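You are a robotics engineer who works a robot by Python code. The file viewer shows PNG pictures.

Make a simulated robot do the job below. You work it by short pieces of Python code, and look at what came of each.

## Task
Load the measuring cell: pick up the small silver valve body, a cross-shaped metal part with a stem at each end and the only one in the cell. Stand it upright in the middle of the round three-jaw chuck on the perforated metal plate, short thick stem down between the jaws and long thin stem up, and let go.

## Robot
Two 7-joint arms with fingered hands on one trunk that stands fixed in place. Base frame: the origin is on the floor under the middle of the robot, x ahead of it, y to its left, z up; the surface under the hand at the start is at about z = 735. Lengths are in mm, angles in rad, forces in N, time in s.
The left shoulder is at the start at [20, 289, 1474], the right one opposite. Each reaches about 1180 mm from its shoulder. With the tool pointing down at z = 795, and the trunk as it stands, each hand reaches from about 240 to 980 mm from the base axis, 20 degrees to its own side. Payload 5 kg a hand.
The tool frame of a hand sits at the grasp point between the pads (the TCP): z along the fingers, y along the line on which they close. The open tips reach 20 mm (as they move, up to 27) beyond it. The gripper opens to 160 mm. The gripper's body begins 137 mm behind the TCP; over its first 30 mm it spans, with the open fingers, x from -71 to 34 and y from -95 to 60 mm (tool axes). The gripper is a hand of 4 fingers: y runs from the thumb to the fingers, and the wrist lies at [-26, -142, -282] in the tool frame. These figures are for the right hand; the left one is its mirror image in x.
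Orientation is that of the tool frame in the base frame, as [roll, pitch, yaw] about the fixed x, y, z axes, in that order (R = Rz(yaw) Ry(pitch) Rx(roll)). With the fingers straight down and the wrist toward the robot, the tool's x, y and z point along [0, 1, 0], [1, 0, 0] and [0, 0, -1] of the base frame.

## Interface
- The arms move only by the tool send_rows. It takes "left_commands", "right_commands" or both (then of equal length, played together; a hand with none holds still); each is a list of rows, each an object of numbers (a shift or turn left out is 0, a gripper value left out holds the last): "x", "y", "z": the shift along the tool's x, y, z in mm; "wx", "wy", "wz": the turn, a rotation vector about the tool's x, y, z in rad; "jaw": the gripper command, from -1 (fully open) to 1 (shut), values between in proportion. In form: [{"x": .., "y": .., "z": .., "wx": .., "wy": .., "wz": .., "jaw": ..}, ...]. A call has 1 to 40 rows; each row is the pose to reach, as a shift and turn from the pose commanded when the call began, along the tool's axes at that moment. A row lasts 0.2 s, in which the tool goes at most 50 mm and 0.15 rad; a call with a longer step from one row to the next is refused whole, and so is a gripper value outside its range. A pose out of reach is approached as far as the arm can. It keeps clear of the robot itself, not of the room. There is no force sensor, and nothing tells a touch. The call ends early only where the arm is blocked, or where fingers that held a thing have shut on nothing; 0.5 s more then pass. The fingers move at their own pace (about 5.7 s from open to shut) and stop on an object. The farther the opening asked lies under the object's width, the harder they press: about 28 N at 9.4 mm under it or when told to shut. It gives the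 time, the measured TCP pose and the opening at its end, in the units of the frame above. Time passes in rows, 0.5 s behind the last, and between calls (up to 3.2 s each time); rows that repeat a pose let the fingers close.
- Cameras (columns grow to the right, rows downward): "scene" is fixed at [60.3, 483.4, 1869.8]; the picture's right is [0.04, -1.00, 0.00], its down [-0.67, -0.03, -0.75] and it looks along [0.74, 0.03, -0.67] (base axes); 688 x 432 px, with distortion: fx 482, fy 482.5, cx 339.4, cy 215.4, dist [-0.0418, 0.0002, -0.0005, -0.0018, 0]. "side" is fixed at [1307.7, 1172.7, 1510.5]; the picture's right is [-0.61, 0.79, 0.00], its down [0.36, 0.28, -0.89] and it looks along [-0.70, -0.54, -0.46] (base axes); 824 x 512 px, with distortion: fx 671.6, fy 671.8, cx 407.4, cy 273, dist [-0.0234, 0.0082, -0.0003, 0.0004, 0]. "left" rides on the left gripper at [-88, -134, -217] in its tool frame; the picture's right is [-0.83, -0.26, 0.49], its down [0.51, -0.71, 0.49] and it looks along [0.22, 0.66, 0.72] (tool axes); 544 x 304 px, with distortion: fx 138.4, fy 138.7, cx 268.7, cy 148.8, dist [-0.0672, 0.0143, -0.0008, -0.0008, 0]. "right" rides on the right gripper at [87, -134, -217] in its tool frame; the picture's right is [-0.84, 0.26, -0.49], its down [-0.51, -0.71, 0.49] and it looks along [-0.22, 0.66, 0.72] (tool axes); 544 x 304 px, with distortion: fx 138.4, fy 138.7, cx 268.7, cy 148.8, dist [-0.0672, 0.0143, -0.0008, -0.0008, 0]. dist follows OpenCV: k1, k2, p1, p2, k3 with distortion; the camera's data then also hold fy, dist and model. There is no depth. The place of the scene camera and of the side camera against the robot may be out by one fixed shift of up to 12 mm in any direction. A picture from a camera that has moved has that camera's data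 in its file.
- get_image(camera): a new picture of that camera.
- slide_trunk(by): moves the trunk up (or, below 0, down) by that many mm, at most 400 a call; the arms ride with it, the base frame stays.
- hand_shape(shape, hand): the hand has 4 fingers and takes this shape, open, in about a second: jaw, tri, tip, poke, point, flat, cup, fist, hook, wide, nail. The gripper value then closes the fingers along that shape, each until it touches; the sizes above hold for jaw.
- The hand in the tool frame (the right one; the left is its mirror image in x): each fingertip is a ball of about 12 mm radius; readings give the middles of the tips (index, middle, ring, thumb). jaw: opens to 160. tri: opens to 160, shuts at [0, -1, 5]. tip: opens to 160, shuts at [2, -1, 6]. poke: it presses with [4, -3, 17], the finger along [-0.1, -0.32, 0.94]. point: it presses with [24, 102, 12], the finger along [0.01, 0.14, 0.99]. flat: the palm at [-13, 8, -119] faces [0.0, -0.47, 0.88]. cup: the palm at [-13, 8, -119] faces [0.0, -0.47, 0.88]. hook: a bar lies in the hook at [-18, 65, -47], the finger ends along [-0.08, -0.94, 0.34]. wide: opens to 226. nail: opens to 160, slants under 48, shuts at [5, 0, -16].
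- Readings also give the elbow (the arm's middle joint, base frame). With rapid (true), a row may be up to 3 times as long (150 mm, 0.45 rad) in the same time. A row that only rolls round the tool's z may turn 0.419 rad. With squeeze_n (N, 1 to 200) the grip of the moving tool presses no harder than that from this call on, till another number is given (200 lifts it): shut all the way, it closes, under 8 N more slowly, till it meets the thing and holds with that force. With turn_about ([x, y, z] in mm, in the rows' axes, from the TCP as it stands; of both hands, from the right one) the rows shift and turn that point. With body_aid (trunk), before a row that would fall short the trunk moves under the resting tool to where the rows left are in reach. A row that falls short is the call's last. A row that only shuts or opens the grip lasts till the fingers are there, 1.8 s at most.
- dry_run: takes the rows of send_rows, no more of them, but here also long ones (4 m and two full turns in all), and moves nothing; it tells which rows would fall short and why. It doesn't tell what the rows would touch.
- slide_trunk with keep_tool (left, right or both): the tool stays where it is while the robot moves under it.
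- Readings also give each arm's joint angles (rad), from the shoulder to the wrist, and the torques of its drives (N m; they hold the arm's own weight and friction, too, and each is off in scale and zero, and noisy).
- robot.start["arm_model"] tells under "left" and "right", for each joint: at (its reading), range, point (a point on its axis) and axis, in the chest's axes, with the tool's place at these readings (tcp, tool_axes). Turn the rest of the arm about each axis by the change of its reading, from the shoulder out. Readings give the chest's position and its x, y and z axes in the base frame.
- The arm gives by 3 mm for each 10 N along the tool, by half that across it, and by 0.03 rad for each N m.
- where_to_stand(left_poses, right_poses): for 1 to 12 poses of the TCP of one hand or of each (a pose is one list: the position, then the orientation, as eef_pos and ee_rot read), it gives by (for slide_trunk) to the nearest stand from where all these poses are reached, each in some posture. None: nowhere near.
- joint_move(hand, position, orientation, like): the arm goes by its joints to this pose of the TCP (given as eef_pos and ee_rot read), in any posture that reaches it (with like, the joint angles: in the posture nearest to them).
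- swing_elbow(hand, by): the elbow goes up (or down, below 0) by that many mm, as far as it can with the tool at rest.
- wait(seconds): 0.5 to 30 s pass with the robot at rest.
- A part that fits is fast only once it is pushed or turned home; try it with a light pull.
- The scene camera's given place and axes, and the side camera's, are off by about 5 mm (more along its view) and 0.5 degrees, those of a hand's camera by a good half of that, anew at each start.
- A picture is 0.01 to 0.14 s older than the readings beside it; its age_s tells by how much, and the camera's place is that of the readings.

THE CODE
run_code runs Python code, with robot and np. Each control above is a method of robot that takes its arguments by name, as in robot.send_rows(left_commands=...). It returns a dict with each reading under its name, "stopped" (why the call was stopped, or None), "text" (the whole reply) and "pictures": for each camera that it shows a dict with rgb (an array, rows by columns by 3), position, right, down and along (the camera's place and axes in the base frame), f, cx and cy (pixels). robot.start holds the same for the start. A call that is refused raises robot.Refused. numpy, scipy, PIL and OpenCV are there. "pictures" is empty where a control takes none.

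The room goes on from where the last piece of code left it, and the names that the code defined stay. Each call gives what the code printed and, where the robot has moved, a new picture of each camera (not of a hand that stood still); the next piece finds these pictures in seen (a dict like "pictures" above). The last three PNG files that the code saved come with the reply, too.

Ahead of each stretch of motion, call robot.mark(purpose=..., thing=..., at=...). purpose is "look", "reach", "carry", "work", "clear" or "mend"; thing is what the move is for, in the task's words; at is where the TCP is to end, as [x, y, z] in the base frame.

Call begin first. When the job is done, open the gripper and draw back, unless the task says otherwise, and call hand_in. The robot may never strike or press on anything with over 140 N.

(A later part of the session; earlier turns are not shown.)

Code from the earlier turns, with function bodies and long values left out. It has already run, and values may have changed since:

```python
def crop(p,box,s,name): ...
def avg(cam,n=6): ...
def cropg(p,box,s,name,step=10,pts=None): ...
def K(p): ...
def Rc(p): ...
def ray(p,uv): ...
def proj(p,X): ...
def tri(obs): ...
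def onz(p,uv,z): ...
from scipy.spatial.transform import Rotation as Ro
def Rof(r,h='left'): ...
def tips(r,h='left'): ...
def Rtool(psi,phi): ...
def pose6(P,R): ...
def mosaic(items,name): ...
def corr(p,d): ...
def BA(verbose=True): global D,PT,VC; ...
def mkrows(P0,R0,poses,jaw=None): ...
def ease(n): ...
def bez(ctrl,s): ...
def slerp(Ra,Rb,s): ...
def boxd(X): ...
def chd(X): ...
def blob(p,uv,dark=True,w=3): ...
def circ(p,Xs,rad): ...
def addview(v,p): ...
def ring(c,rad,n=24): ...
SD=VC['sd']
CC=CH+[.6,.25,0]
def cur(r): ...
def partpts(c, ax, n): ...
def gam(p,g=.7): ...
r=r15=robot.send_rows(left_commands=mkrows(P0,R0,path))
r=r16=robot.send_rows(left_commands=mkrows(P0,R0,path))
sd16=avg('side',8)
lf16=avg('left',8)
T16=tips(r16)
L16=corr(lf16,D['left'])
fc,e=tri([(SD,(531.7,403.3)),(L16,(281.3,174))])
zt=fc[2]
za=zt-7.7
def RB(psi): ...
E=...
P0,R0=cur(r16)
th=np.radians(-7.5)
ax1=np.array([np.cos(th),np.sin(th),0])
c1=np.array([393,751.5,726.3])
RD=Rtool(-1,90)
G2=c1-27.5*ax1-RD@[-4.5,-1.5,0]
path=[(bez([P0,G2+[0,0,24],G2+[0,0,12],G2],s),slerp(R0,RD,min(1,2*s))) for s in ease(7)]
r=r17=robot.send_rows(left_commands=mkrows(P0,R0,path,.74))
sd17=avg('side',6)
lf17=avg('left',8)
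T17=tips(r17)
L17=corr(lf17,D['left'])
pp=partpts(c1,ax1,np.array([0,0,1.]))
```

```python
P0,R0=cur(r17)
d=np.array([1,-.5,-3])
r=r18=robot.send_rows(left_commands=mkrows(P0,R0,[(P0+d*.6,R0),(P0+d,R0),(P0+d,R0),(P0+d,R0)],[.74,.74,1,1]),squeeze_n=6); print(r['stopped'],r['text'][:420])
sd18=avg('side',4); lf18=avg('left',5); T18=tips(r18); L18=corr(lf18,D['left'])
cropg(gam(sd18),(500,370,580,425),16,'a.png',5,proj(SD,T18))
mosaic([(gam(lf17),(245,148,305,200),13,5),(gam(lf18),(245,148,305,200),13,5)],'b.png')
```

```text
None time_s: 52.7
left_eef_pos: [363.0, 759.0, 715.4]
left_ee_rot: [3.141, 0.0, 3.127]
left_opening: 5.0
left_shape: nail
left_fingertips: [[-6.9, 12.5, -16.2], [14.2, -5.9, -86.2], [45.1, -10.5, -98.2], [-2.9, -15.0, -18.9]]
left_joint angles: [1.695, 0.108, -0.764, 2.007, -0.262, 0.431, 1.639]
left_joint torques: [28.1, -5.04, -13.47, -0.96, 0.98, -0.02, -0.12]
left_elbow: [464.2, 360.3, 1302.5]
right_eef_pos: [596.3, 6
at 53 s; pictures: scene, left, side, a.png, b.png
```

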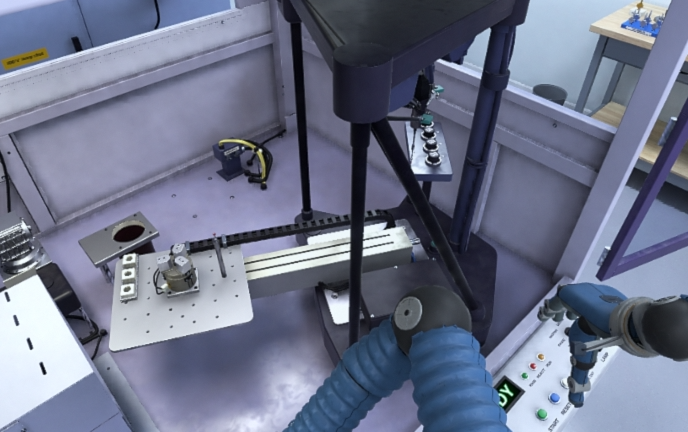

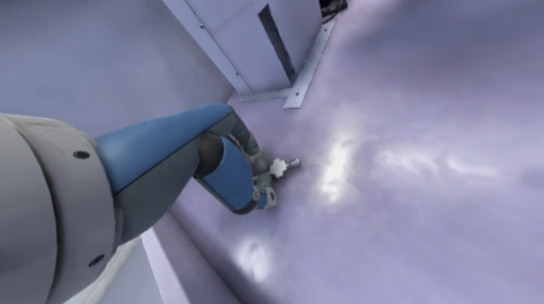

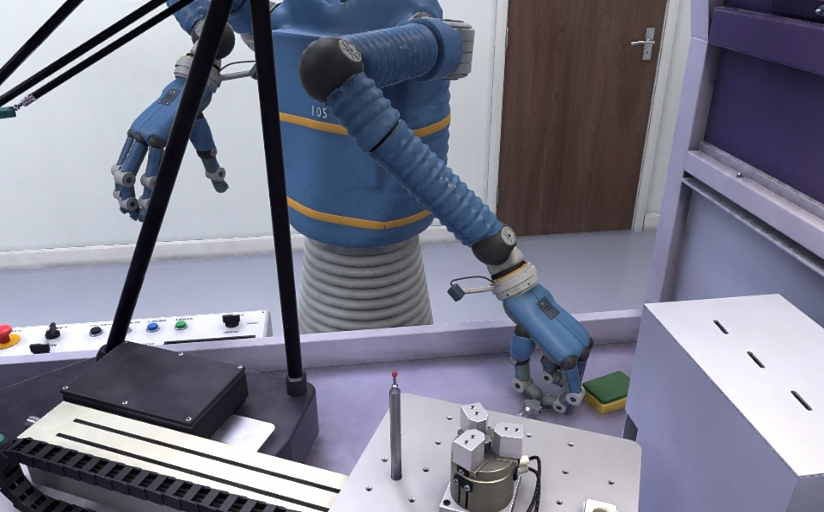

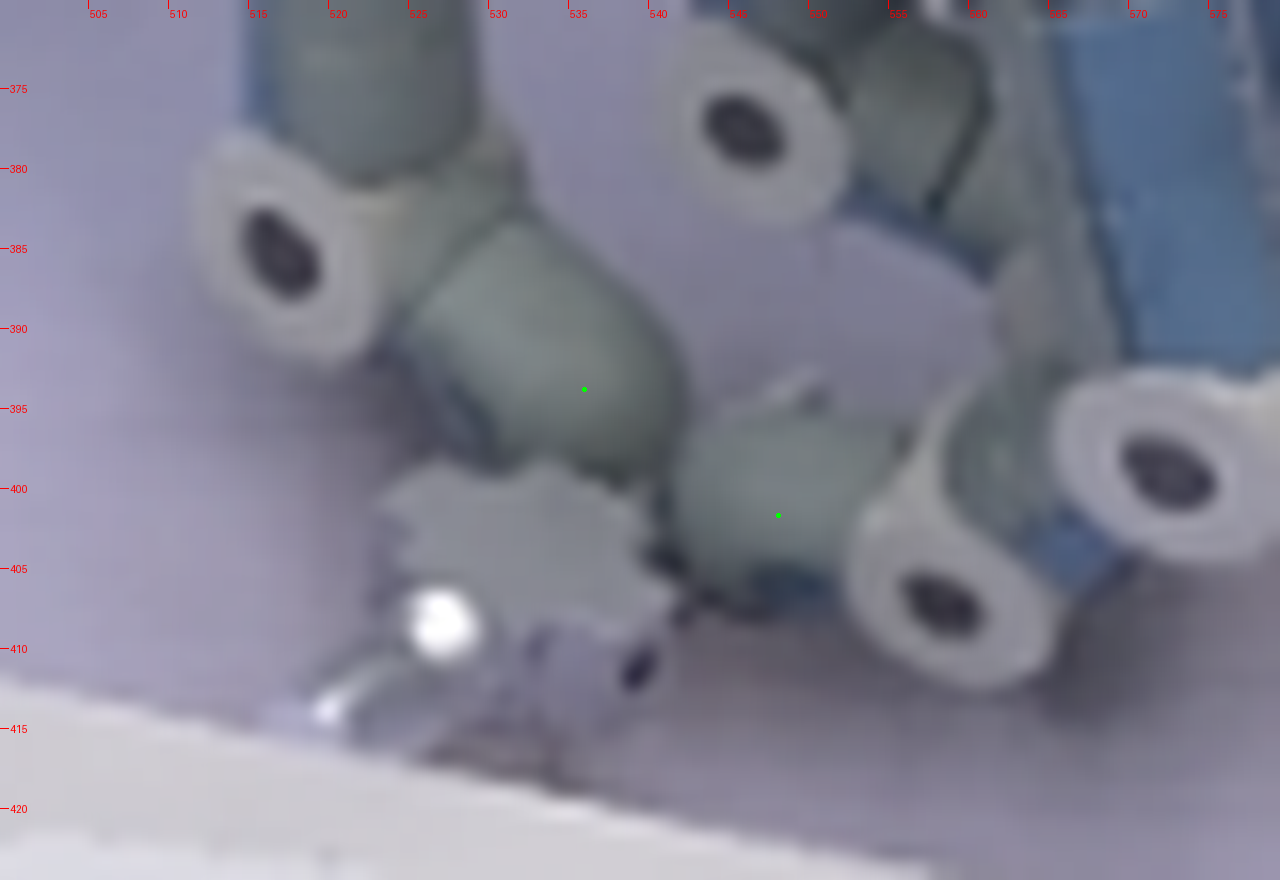

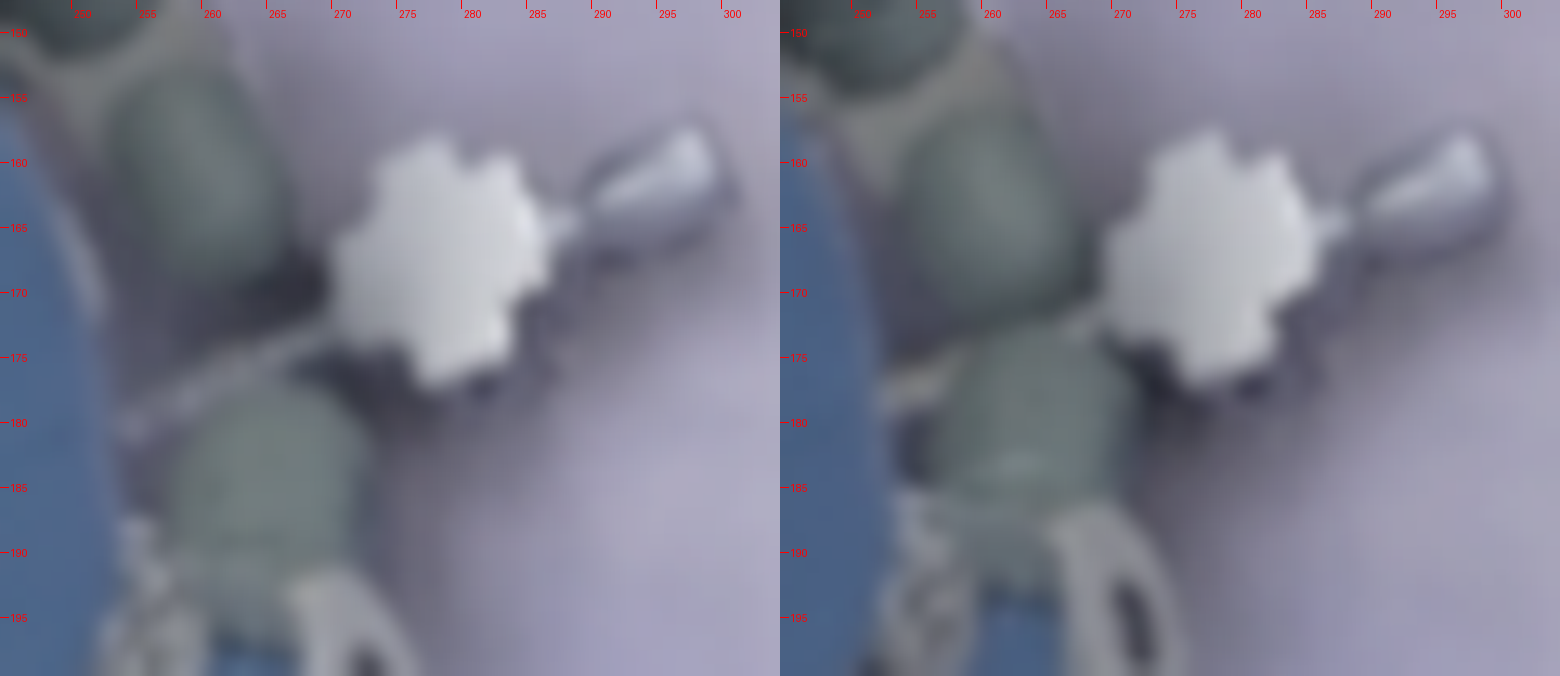

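```python
P0,R0=cur(r18)
r=r19=robot.send_rows(left_commands=mkrows(P0,R0,[(P0+[0,0,z],R0) for z in (3,8,15,22,26)])); print(r['stopped'],r['text'][:420])
lf19=avg('left',3); sd19=avg('side',4); T19=tips(r19); L19=corr(lf19,D['left'])
cropg(gam(sd19),(500,365,580,425),16,'a.png',5,proj(SD,T19))
mosaic([(gam(lf18),(245,148,305,200),13,5),(gam(lf19),(245,148,305,200),13,5)],'b.png')
```

```text
None time_s: 54.1
left_eef_pos: [360.9, 756.2, 738.6]
left_ee_rot: [-3.139, -0.004, 3.124]
left_opening: 2.6
left_shape: nail
left_fingertips: [[-6.9, 11.9, -16.2], [14.5, -3.2, -92.5], [45.5, -7.2, -104.7], [-3.6, -14.6, -17.8]]
left_joint angles: [1.744, 0.099, -0.785, 2.044, -0.304, 0.426, 1.646]
left_joint torques: [30.29, -5.8, -17.33, -1.74, 1.61, -0.21, 0.06]
left_elbow: [459.0, 357.5, 1324.9]
right_eef_pos: [596.3
at 54 s; pictures: scene, left, side, a.png, b.png
```

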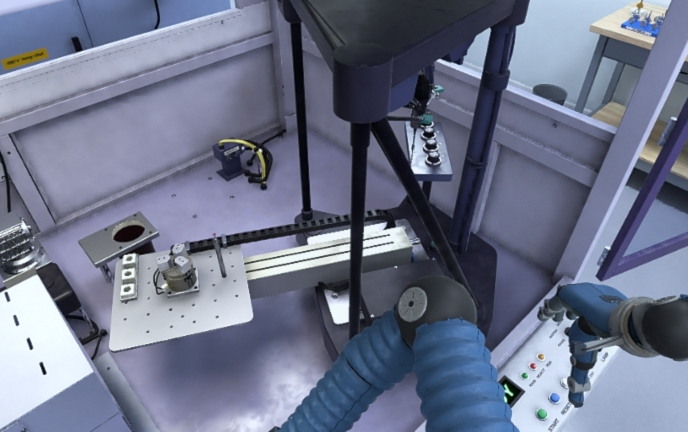

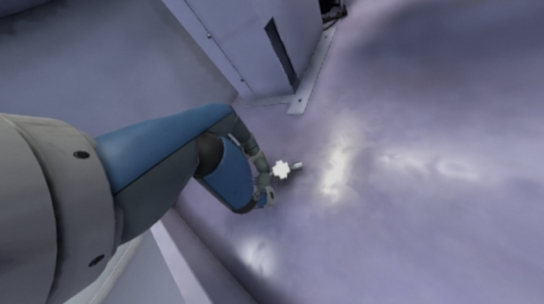

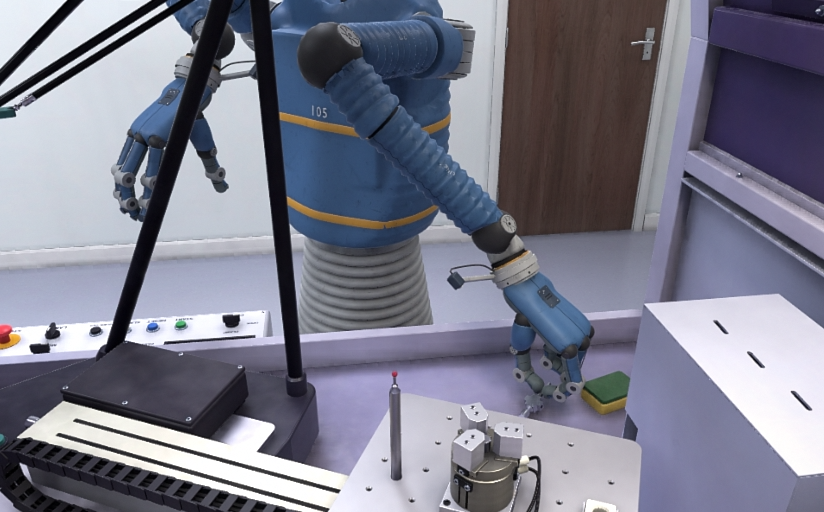

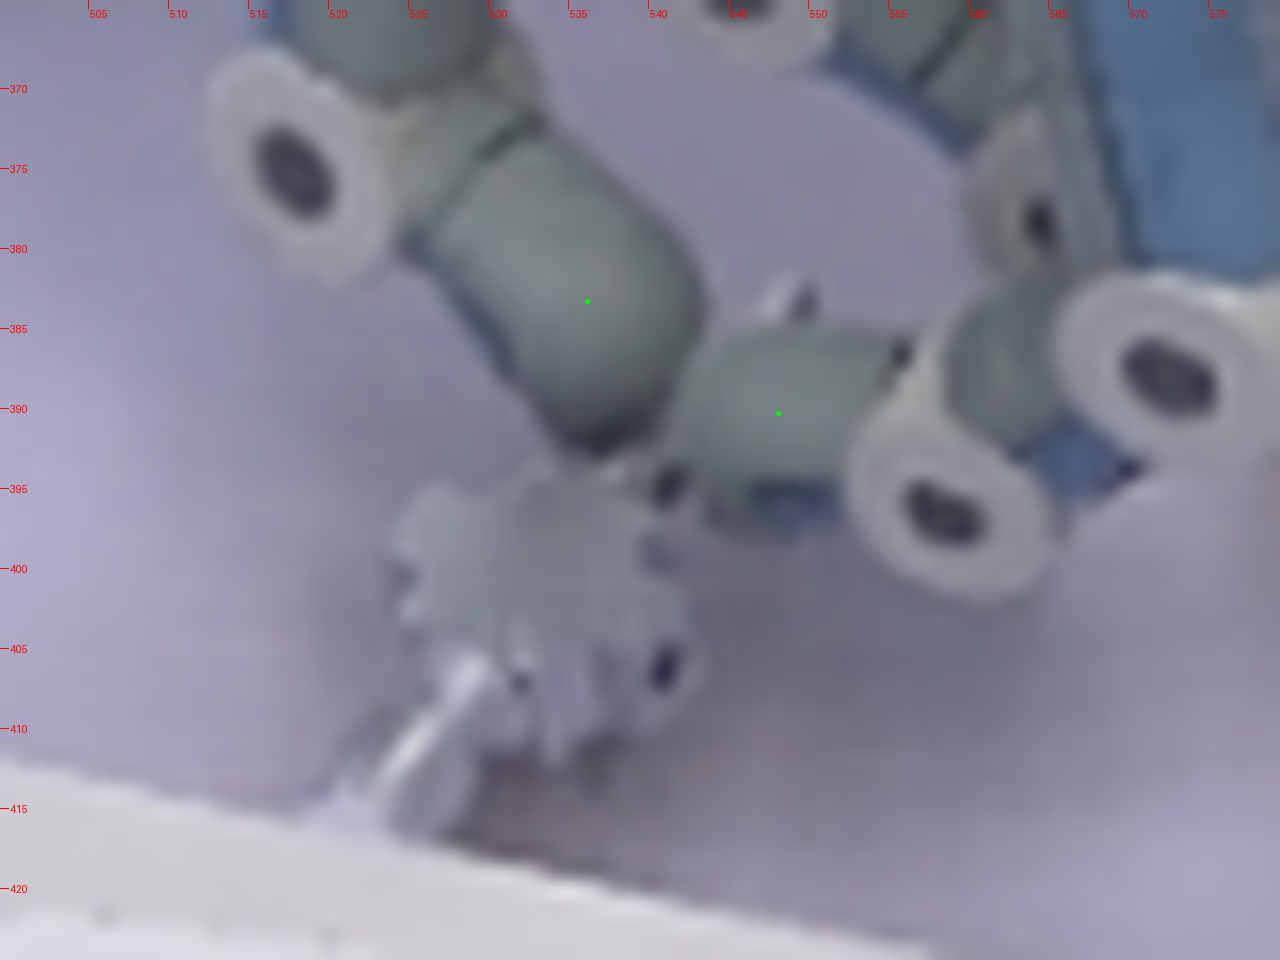

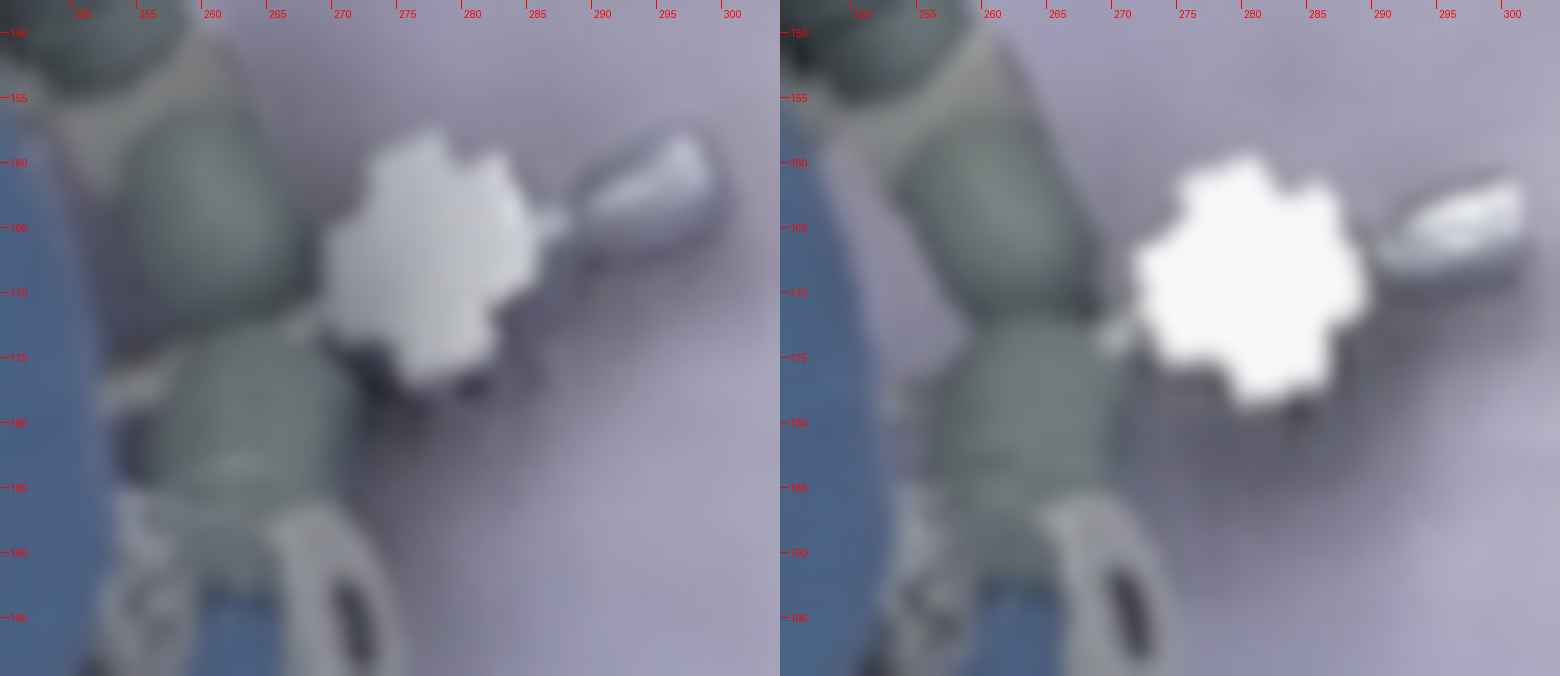

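```python
print(tri([(SD,(532.7,400)),(L19,(280.6,169.5))]),tri([(SD,(549.3,383)),(L19,(253,179))]))
P0,R0=cur(r19)
robot.mark(purpose='mend',thing='small silver valve body',at=[389,752,717])
r=robot.send_rows(left_commands=mkrows(P0,R0,[(P0+[-z*.1,0,-z],R0) for z in (3,8,13,16,16)])); print(r['stopped'],r['left_eef_pos'],r['left_opening'])
r=r20=robot.send_rows(left_commands=[{'jaw':.44}]*2); print(r['stopped'],r['text'][:420])
sd20=avg('side',8); lf20=avg('left',8); T20=tips(r20); L20=corr(lf20,D['left'])
cropg(gam(sd20),(500,365,580,425),16,'a.png',5,proj(SD,T20))
cropg(gam(lf20),(245,143,310,200),17,'b.png',5,proj(L20,T20[[0,3]]))
```

```text
(array([394.24, 752.36, 742.36]), [0.9, 0.9]) (array([341.01, 758.01, 751.78]), [1.3, 1.3])
None [360.3, 755.9, 723.2] 1.9
None time_s: 56.8
left_eef_pos: [360.0, 755.7, 723.1]
left_ee_rot: [-3.139, -0.004, 3.124]
left_opening: 47.4
left_shape: nail
left_fingertips: [[-3.9, 35.2, -15.2], [16.1, -6.5, -73.8], [45.0, -10.9, -88.1], [-3.9, -36.2, -17.5]]
left_joint angles: [1.709, 0.103, -0.771, 2.023, -0.279, 0.433, 1.646]
left_joint torques: [30.04, -5.55, -17.0, -0.23, 1.78, -0.27, -0.06]
left_elbow: [462.0, 360.0, 1308.6]
right_eef_pos: [596
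at 57 s; pictures: scene, left, side, a.png, b.png
```

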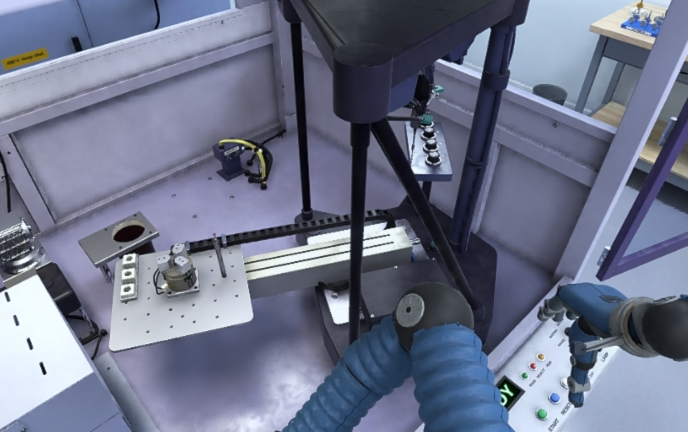

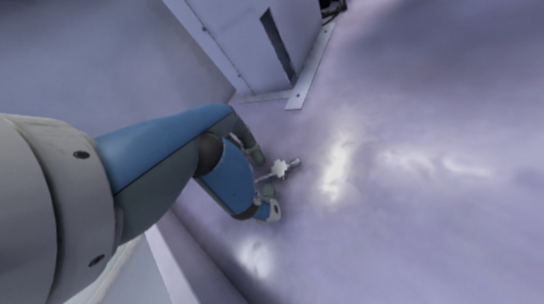

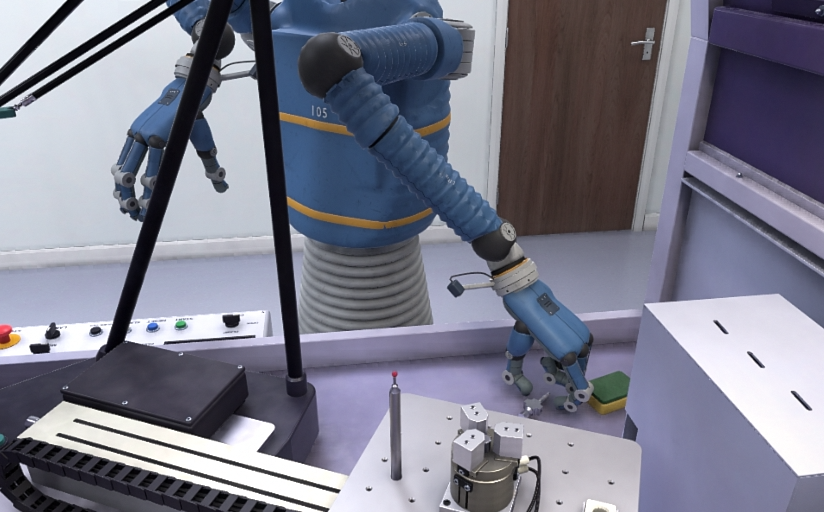

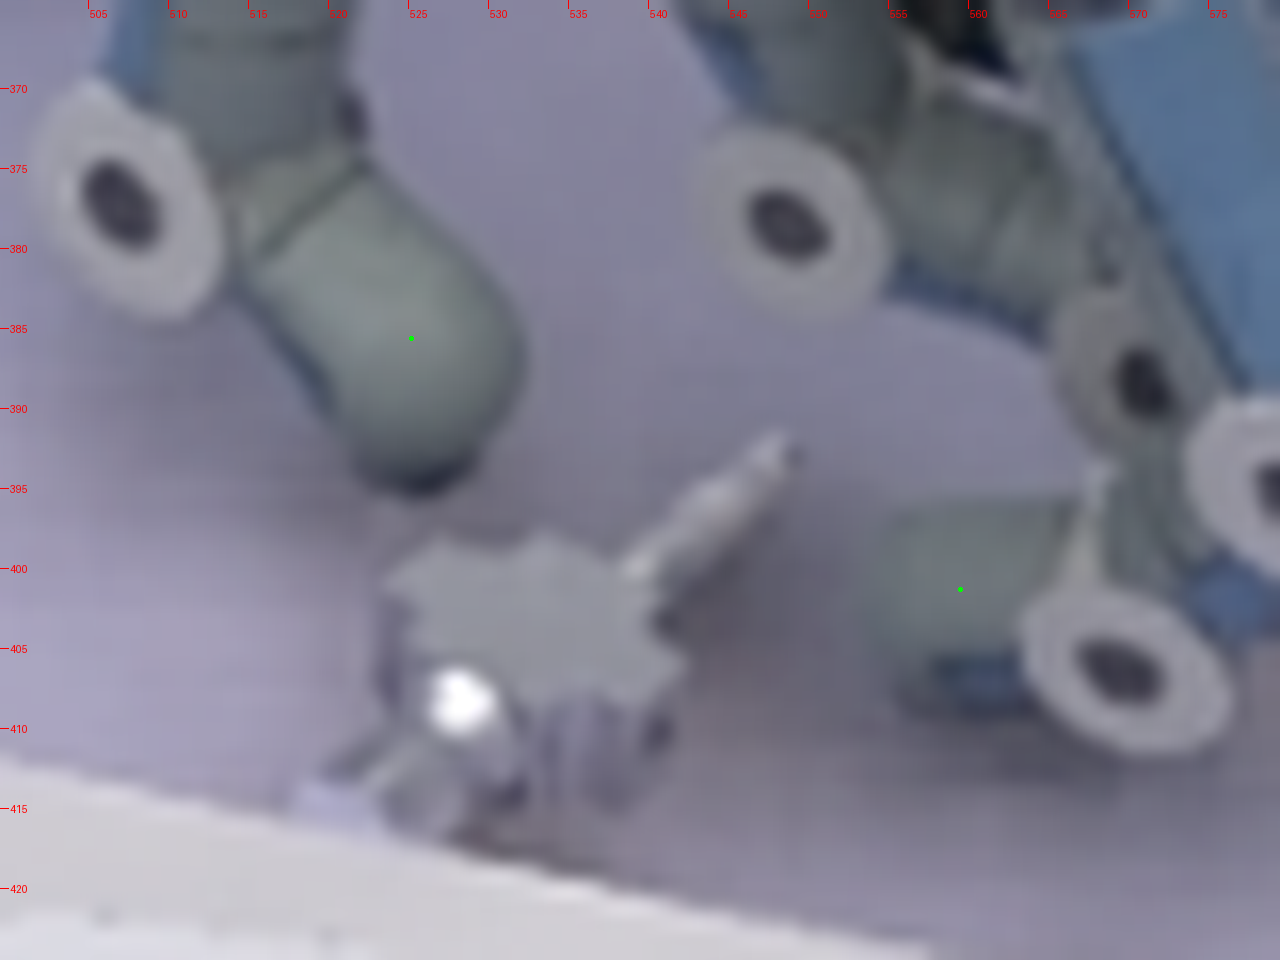

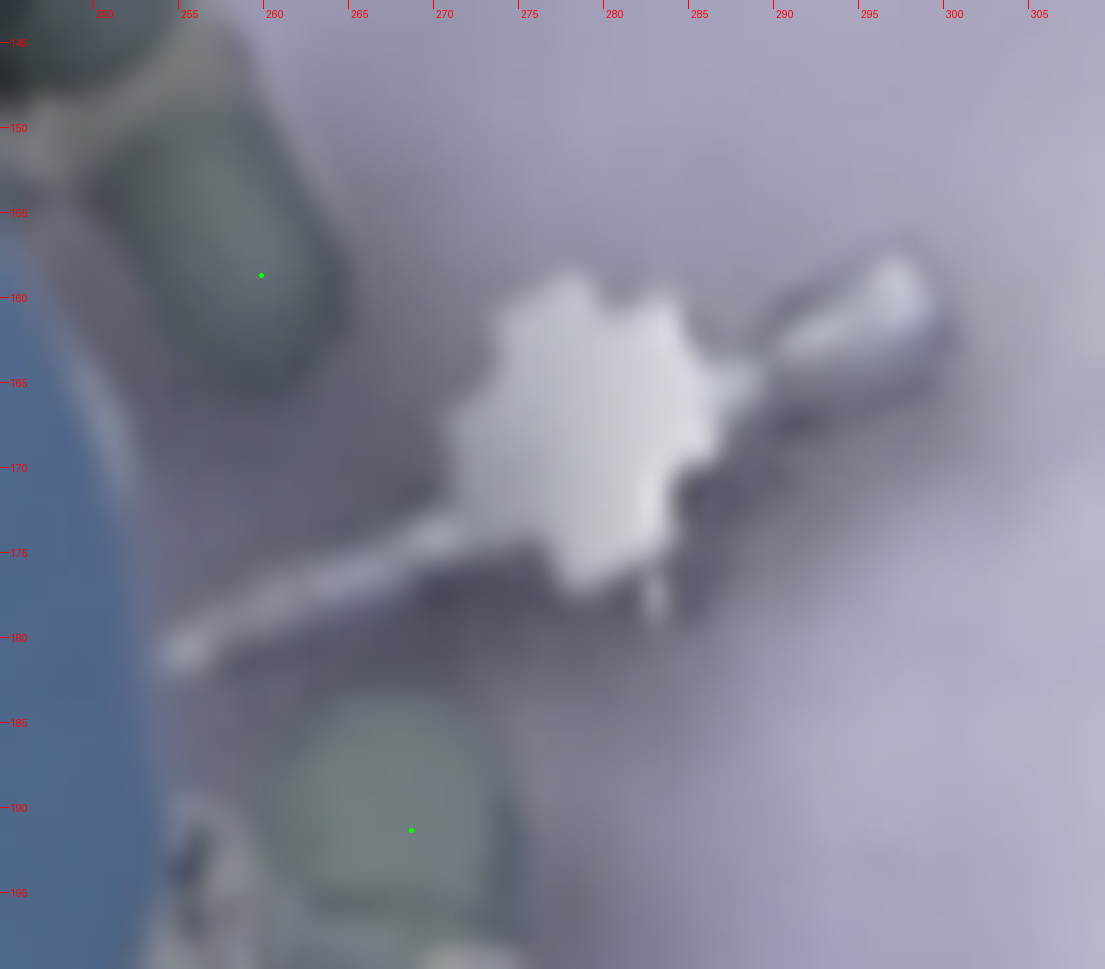

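```python
fc,e=tri([(SD,(532.6,403.4)),(L20,(278.5,168))]);print(fc,e)
tq,e=tri([(SD,(548.3,392.7)),(L20,(254.3,181.3))]);print(tq,e)
za=726.5
tq=onz(L20,(254.3,181.3),za);ft=onz(L20,(299.4,160.6),za);fc2=onz(L20,(278.5,168),za+7.7);print(tq,ft,fc2,np.linalg.norm(ft-tq),np.degrees(np.arctan2(*(ft-tq)[[1,0]])))
print(T20[[0,3]],tri([(SD,(525.3,386.3)),(L20,(267.6,190.7))]),tri([(SD,(559.3,402)),(L20,(259.2,159.7))]))
for uv in [(273.5,161),(278.8,158.2),(278,178),(284,175)]: print(onz(L20,uv,za+7.7))
```

```text
[392.56 752.37 733.83] [1.3, 1.3]
[337.16 757.16 727.29] [2.1, 2.1]
[334.63 759.38 726.5 ] [429.57 749.79 726.5 ] [391.62 753.22 734.2 ] 95.42624275325423 -5.770066320335413
[[364.58 790.86 738.19]
 [363.33 719.48 740.68]] (array([362.84, 720.62, 740.34]), [1.3, 1.3]) (array([362.56, 790.43, 736.06]), [1.0, 1.0])
[387.68 772.05 734.2 ]
[399.12 771.34 734.2 ]
[384.23 736.28 734.2 ]
[396.   735.69 734.2 ]
at 57 s; pictures: none, as the robot has not moved
```

```python
P0,R0=cur(r20)
th=np.radians(-5.6); ax2=np.array([np.cos(th),np.sin(th),0]); c2=np.array([392.3,753,726.5])
RD=Ro.from_rotvec(ax2*np.radians(2.2)).as_matrix()@Rtool(-4.2,90)
G3=c2-RD@[-3.3,-.5,-16]; G3[2]=717.3
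path=[(bez([P0,G3+[0,0,5],G3],s),slerp(R0,RD,min(1,1.6*s))) for s in ease(7)]
r=r21=robot.send_rows(left_commands=mkrows(P0,R0,path)); print(r['stopped'],r['text'][:420],G3)
sd21=avg('side',8); lf21=avg('left',8); T21=tips(r21); L21=corr(lf21,D['left']); print(T21[[0,3]])
cropg(gam(sd21),(490,370,570,428),16,'a.png',5,proj(SD,T21))
pp=partpts(c2,ax2,np.array([0,0,1.]))
mosaic([(gam(lf21),(240,148,295,205),14,5),(gam(lf21),(240,148,295,205),14,5,proj(L21,np.vstack([pp,T21[[0,3]]])))],'b.png')
```

```text
None time_s: 58.4
left_eef_pos: [388.9, 755.3, 718.4]
left_ee_rot: [3.106, 0.002, 3.072]
left_opening: 47.4
left_shape: nail
left_fingertips: [[-3.9, 35.2, -15.2], [16.1, -6.5, -73.8], [45.0, -10.9, -88.1], [-3.9, -36.2, -17.5]]
left_joint angles: [1.667, 0.047, -0.778, 1.988, -0.227, 0.435, 1.634]
left_joint torques: [30.48, -3.13, -16.71, -0.28, 1.8, -0.1, 0.06]
left_elbow: [468.1, 334.5, 1292.3]
right_eef_pos: [596.2,  [389.11 754.35 717.3 ]
[[395.17 789.58 734.85]
 [390.2  718.32 734.61]]
at 58 s; pictures: scene, left, side, a.png, b.png
```

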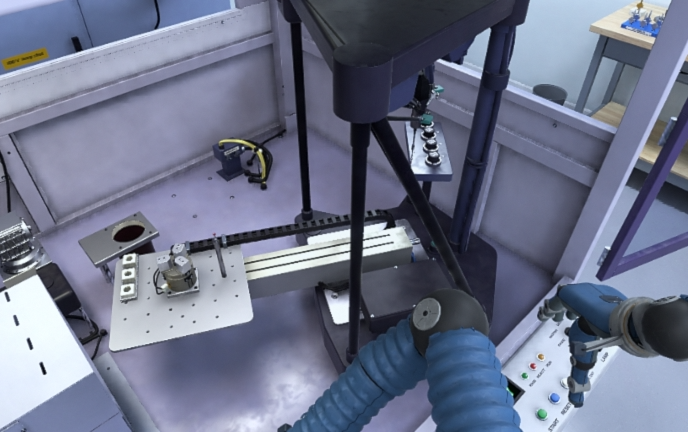

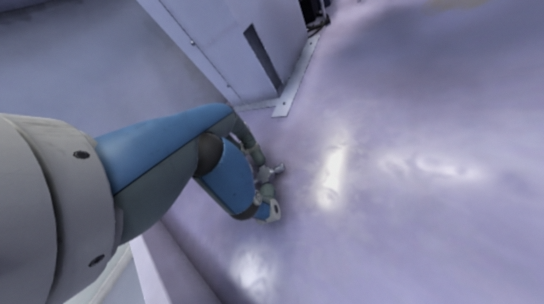

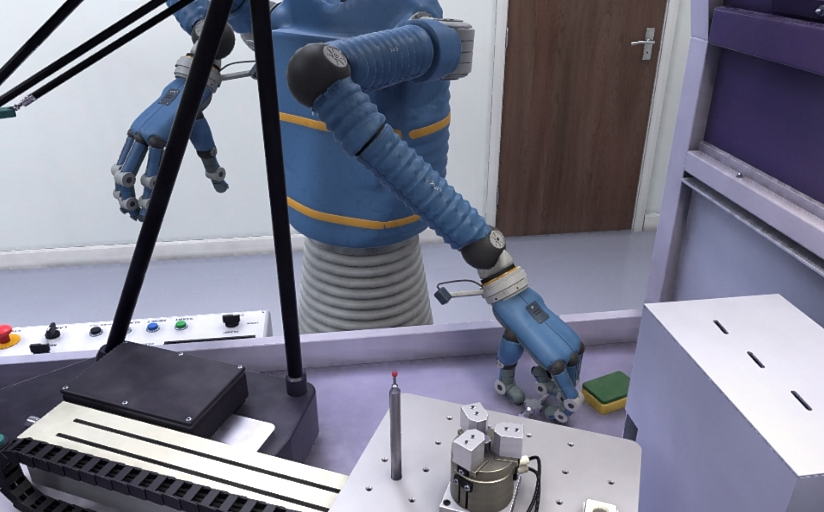

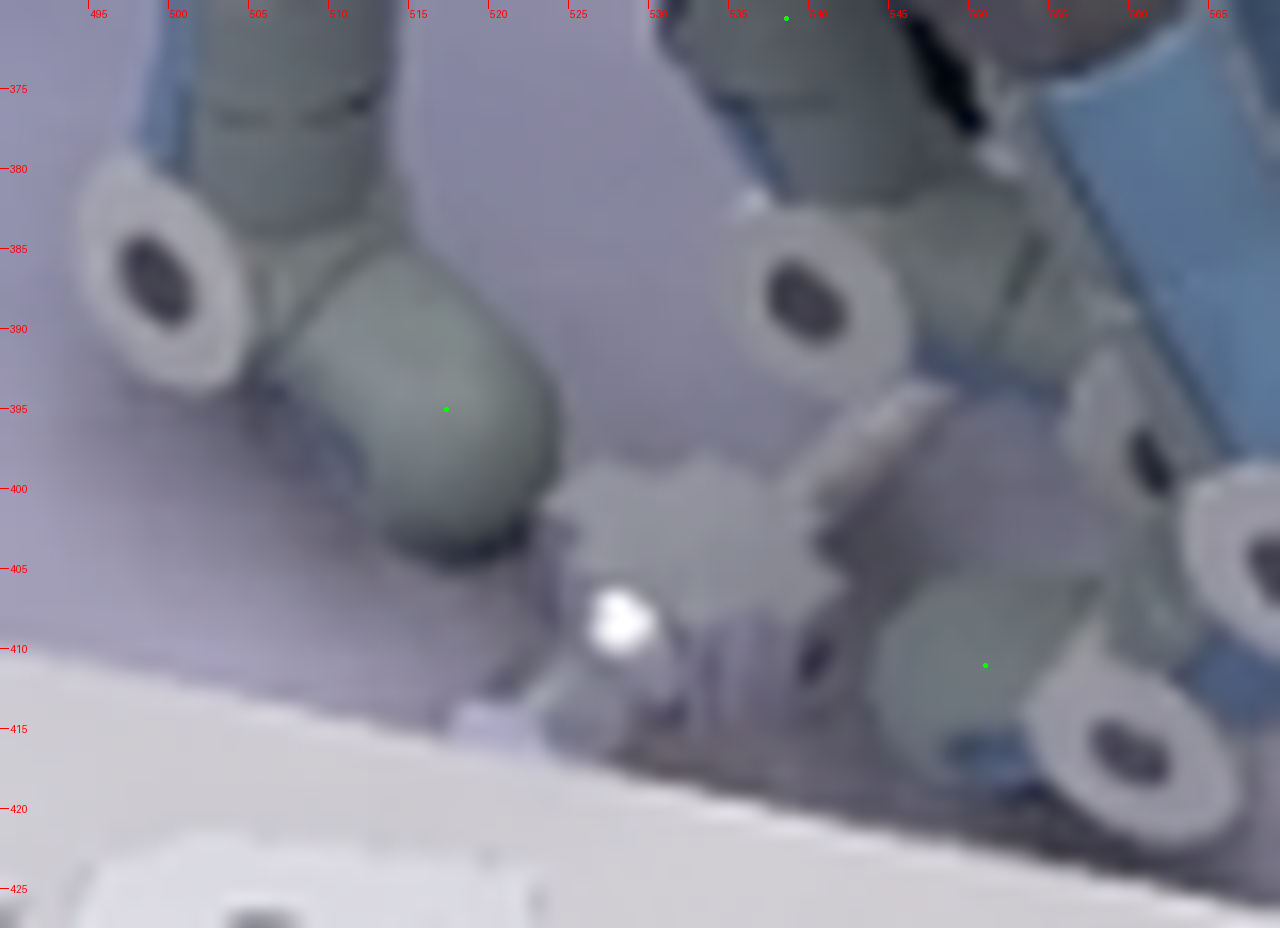

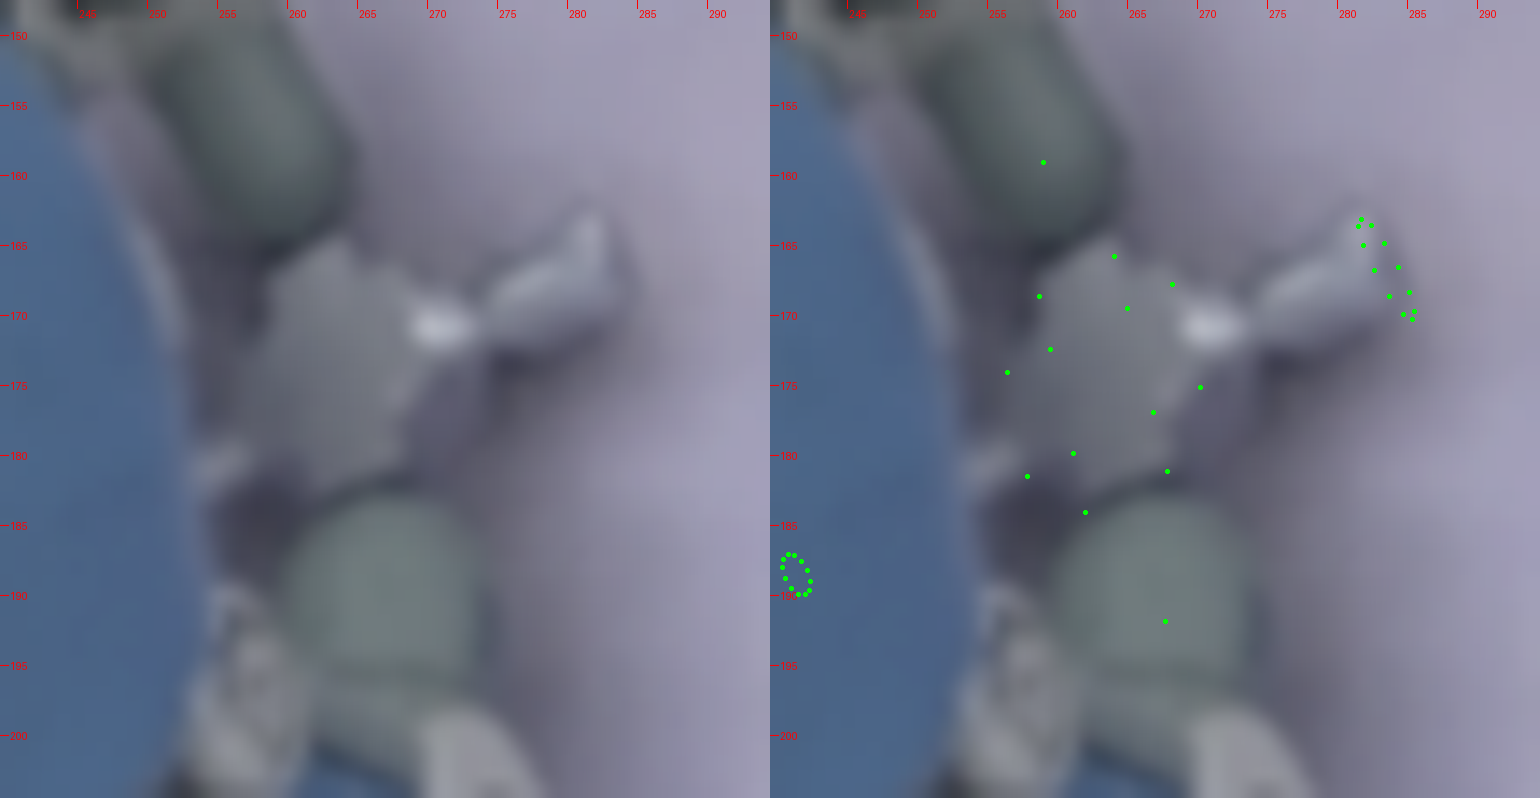

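```python
P0,R0=cur(r21)
d=np.array([0,-.7,-4.5])
r=r22=robot.send_rows(left_commands=mkrows(P0,R0,[(P0+d*.6,R0),(P0+d,R0),(P0+d,R0),(P0+d,R0)],[.5,.5,1,1]),squeeze_n=10); print(r['stopped'],r['text'][:420])
sd22=avg('side',5); lf22=avg('left',5); T22=tips(r22); L22=corr(lf22,D['left']); print(T22[[0,3]])
mosaic([(gam(sd21),(505,380,565,425),13,5),(gam(sd22),(505,380,565,425),13,5,proj(SD,T22))],'a.png')
mosaic([(gam(lf21),(240,148,295,205),14,5),(gam(lf22),(240,148,295,205),14,5,proj(L22,T22[[0,3]]))],'b.png')
```

```text
None time_s: 60.3
left_eef_pos: [389.2, 755.2, 716.1]
left_ee_rot: [3.106, 0.008, 3.072]
left_opening: 31.0
left_shape: nail
left_fingertips: [[-4.2, 25.6, -15.5], [15.2, -5.6, -87.8], [44.8, -10.4, -100.1], [-2.5, -29.1, -18.6]]
left_joint angles: [1.662, 0.047, -0.777, 1.986, -0.222, 0.44, 1.634]
left_joint torques: [28.31, -3.75, -14.46, -1.17, 1.25, -0.27, -0.02]
left_elbow: [465.5, 335.9, 1287.8]
right_eef_pos: [596.
[[395.   779.89 732.53]
 [389.49 725.36 733.67]]
at 60 s; pictures: scene, left, side, a.png, b.png
```

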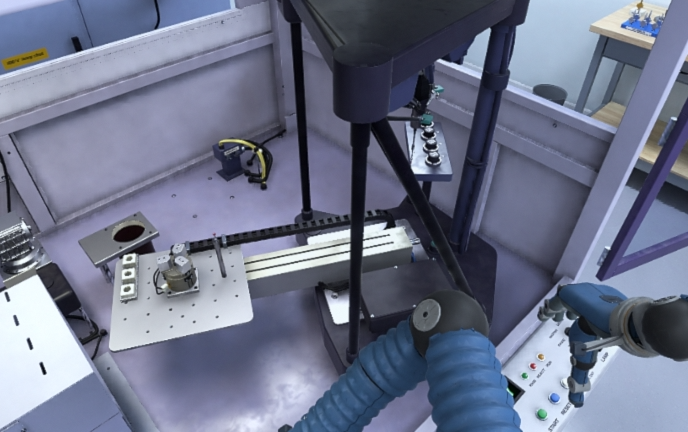

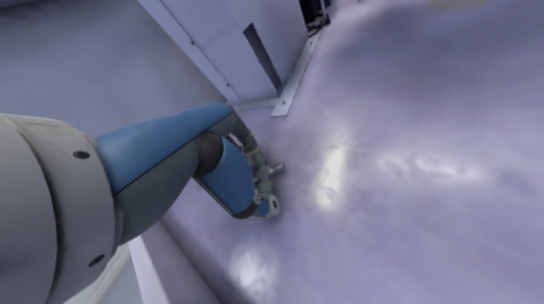

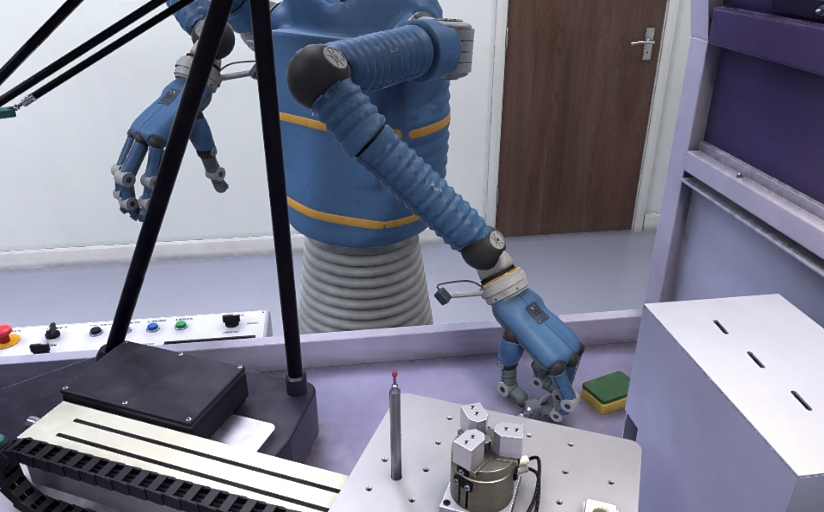

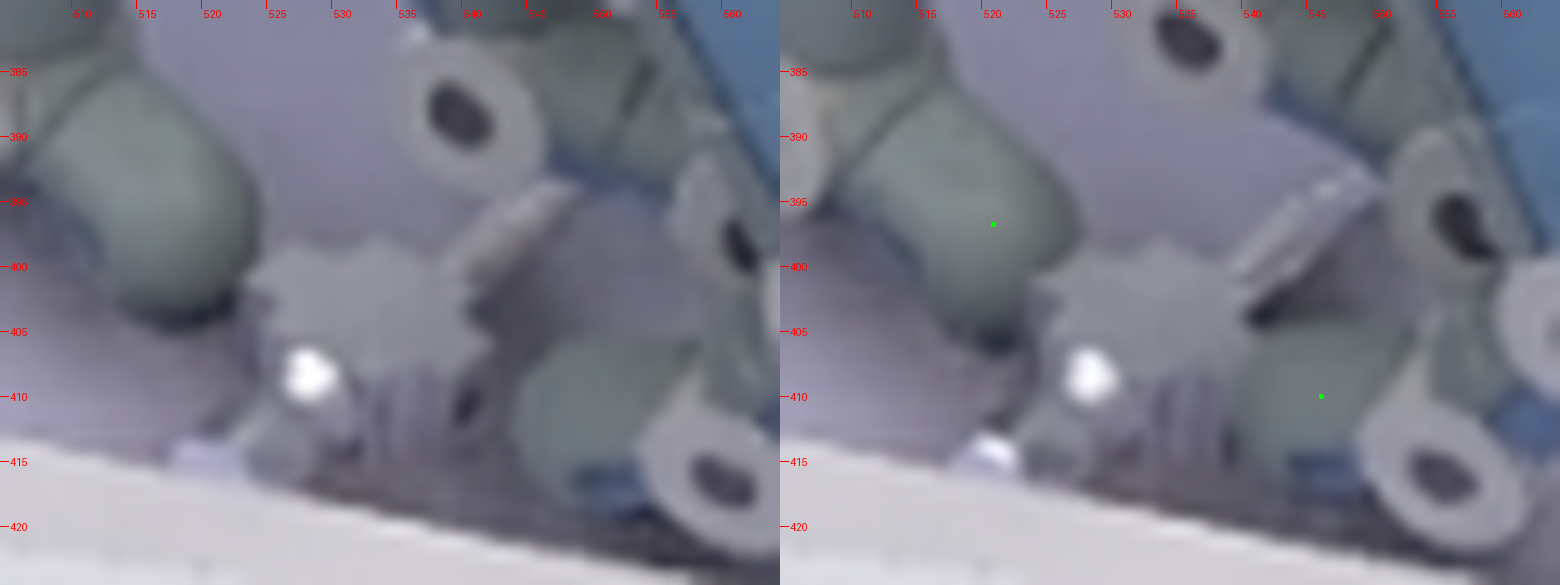

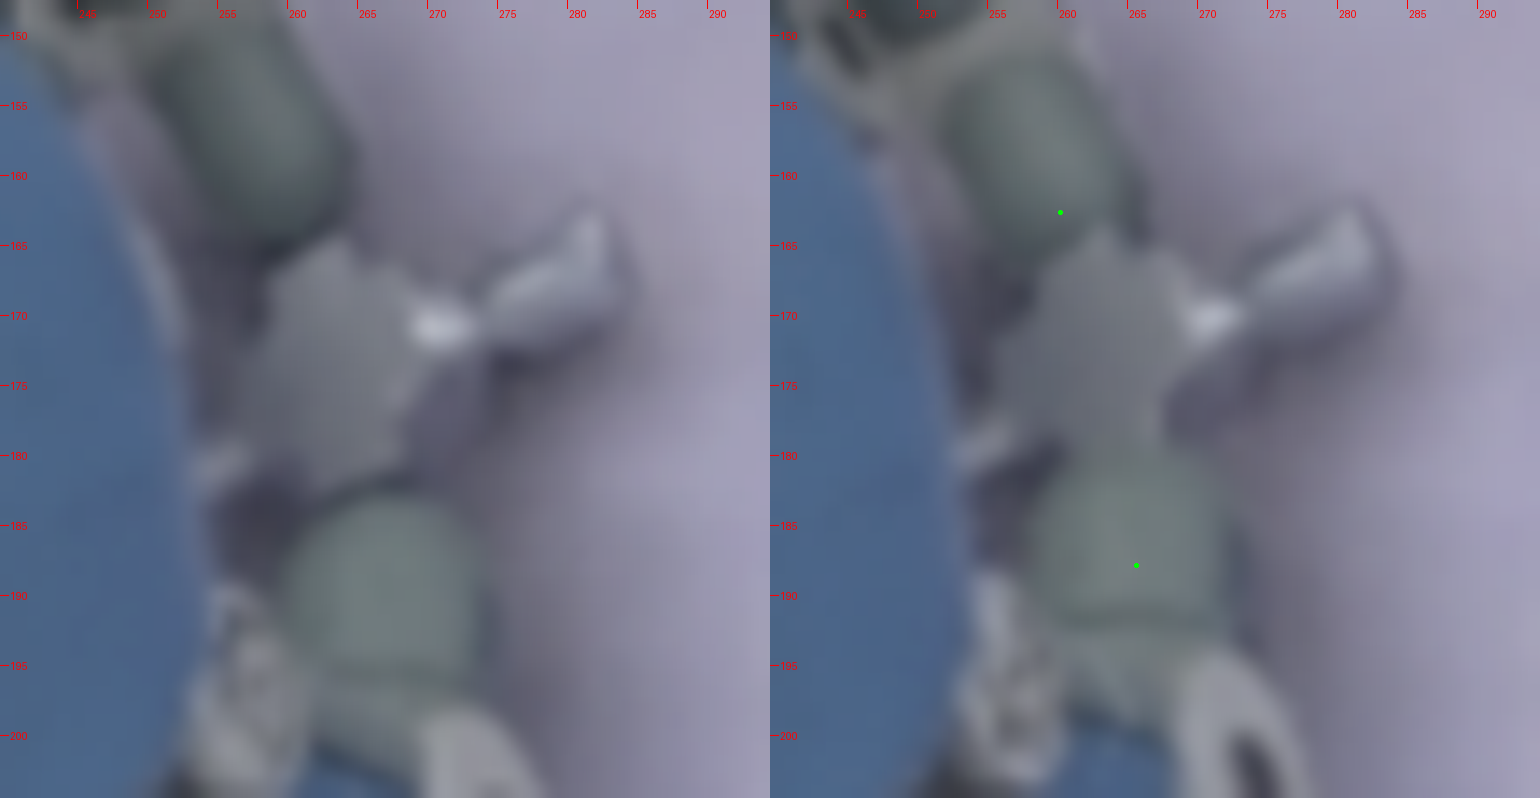

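```python
P0,R0=cur(r22)
r=r23=robot.send_rows(left_commands=mkrows(P0,R0,[(P0+[0,0,z],R0) for z in (4,10,18,26,31)])); print(r['stopped'],r['text'][:420])
lf23=avg('left',4); sd23=avg('side',4); T23=tips(r23); L23=corr(lf23,D['left'])
mosaic([(gam(sd22),(505,370,565,425),13,5),(gam(sd23),(505,370,565,425),13,5,proj(SD,T23))],'a.png')
mosaic([(gam(lf22),(240,148,295,205),14,5),(gam(lf23),(240,148,295,205),14,5,proj(L23,T23[[0,3]]))],'b.png')
print(blob(lf22,(271,170),False),blob(lf23,(271,170),False))
```

```text
None time_s: 61.9
left_eef_pos: [389.3, 755.8, 742.6]
left_ee_rot: [3.1, 0.005, 3.07]
left_opening: 29.4
left_shape: nail
left_fingertips: [[-4.2, 25.6, -15.5], [15.2, -2.8, -92.3], [45.2, -6.0, -103.6], [-2.8, -28.4, -17.6]]
left_joint angles: [1.721, 0.033, -0.805, 2.035, -0.269, 0.438, 1.642]
left_joint torques: [31.56, -4.57, -18.45, -1.87, 1.86, -0.25, 0.05]
left_elbow: [463.7, 327.2, 1311.3]
right_eef_pos: [596.4, 6
(np.float64(271.0167618964337), np.float64(170.30958094966596)) (np.float64(270.8629314207942), np.float64(170.53171471519923))
at 62 s; pictures: scene, left, side, a.png, b.png
```

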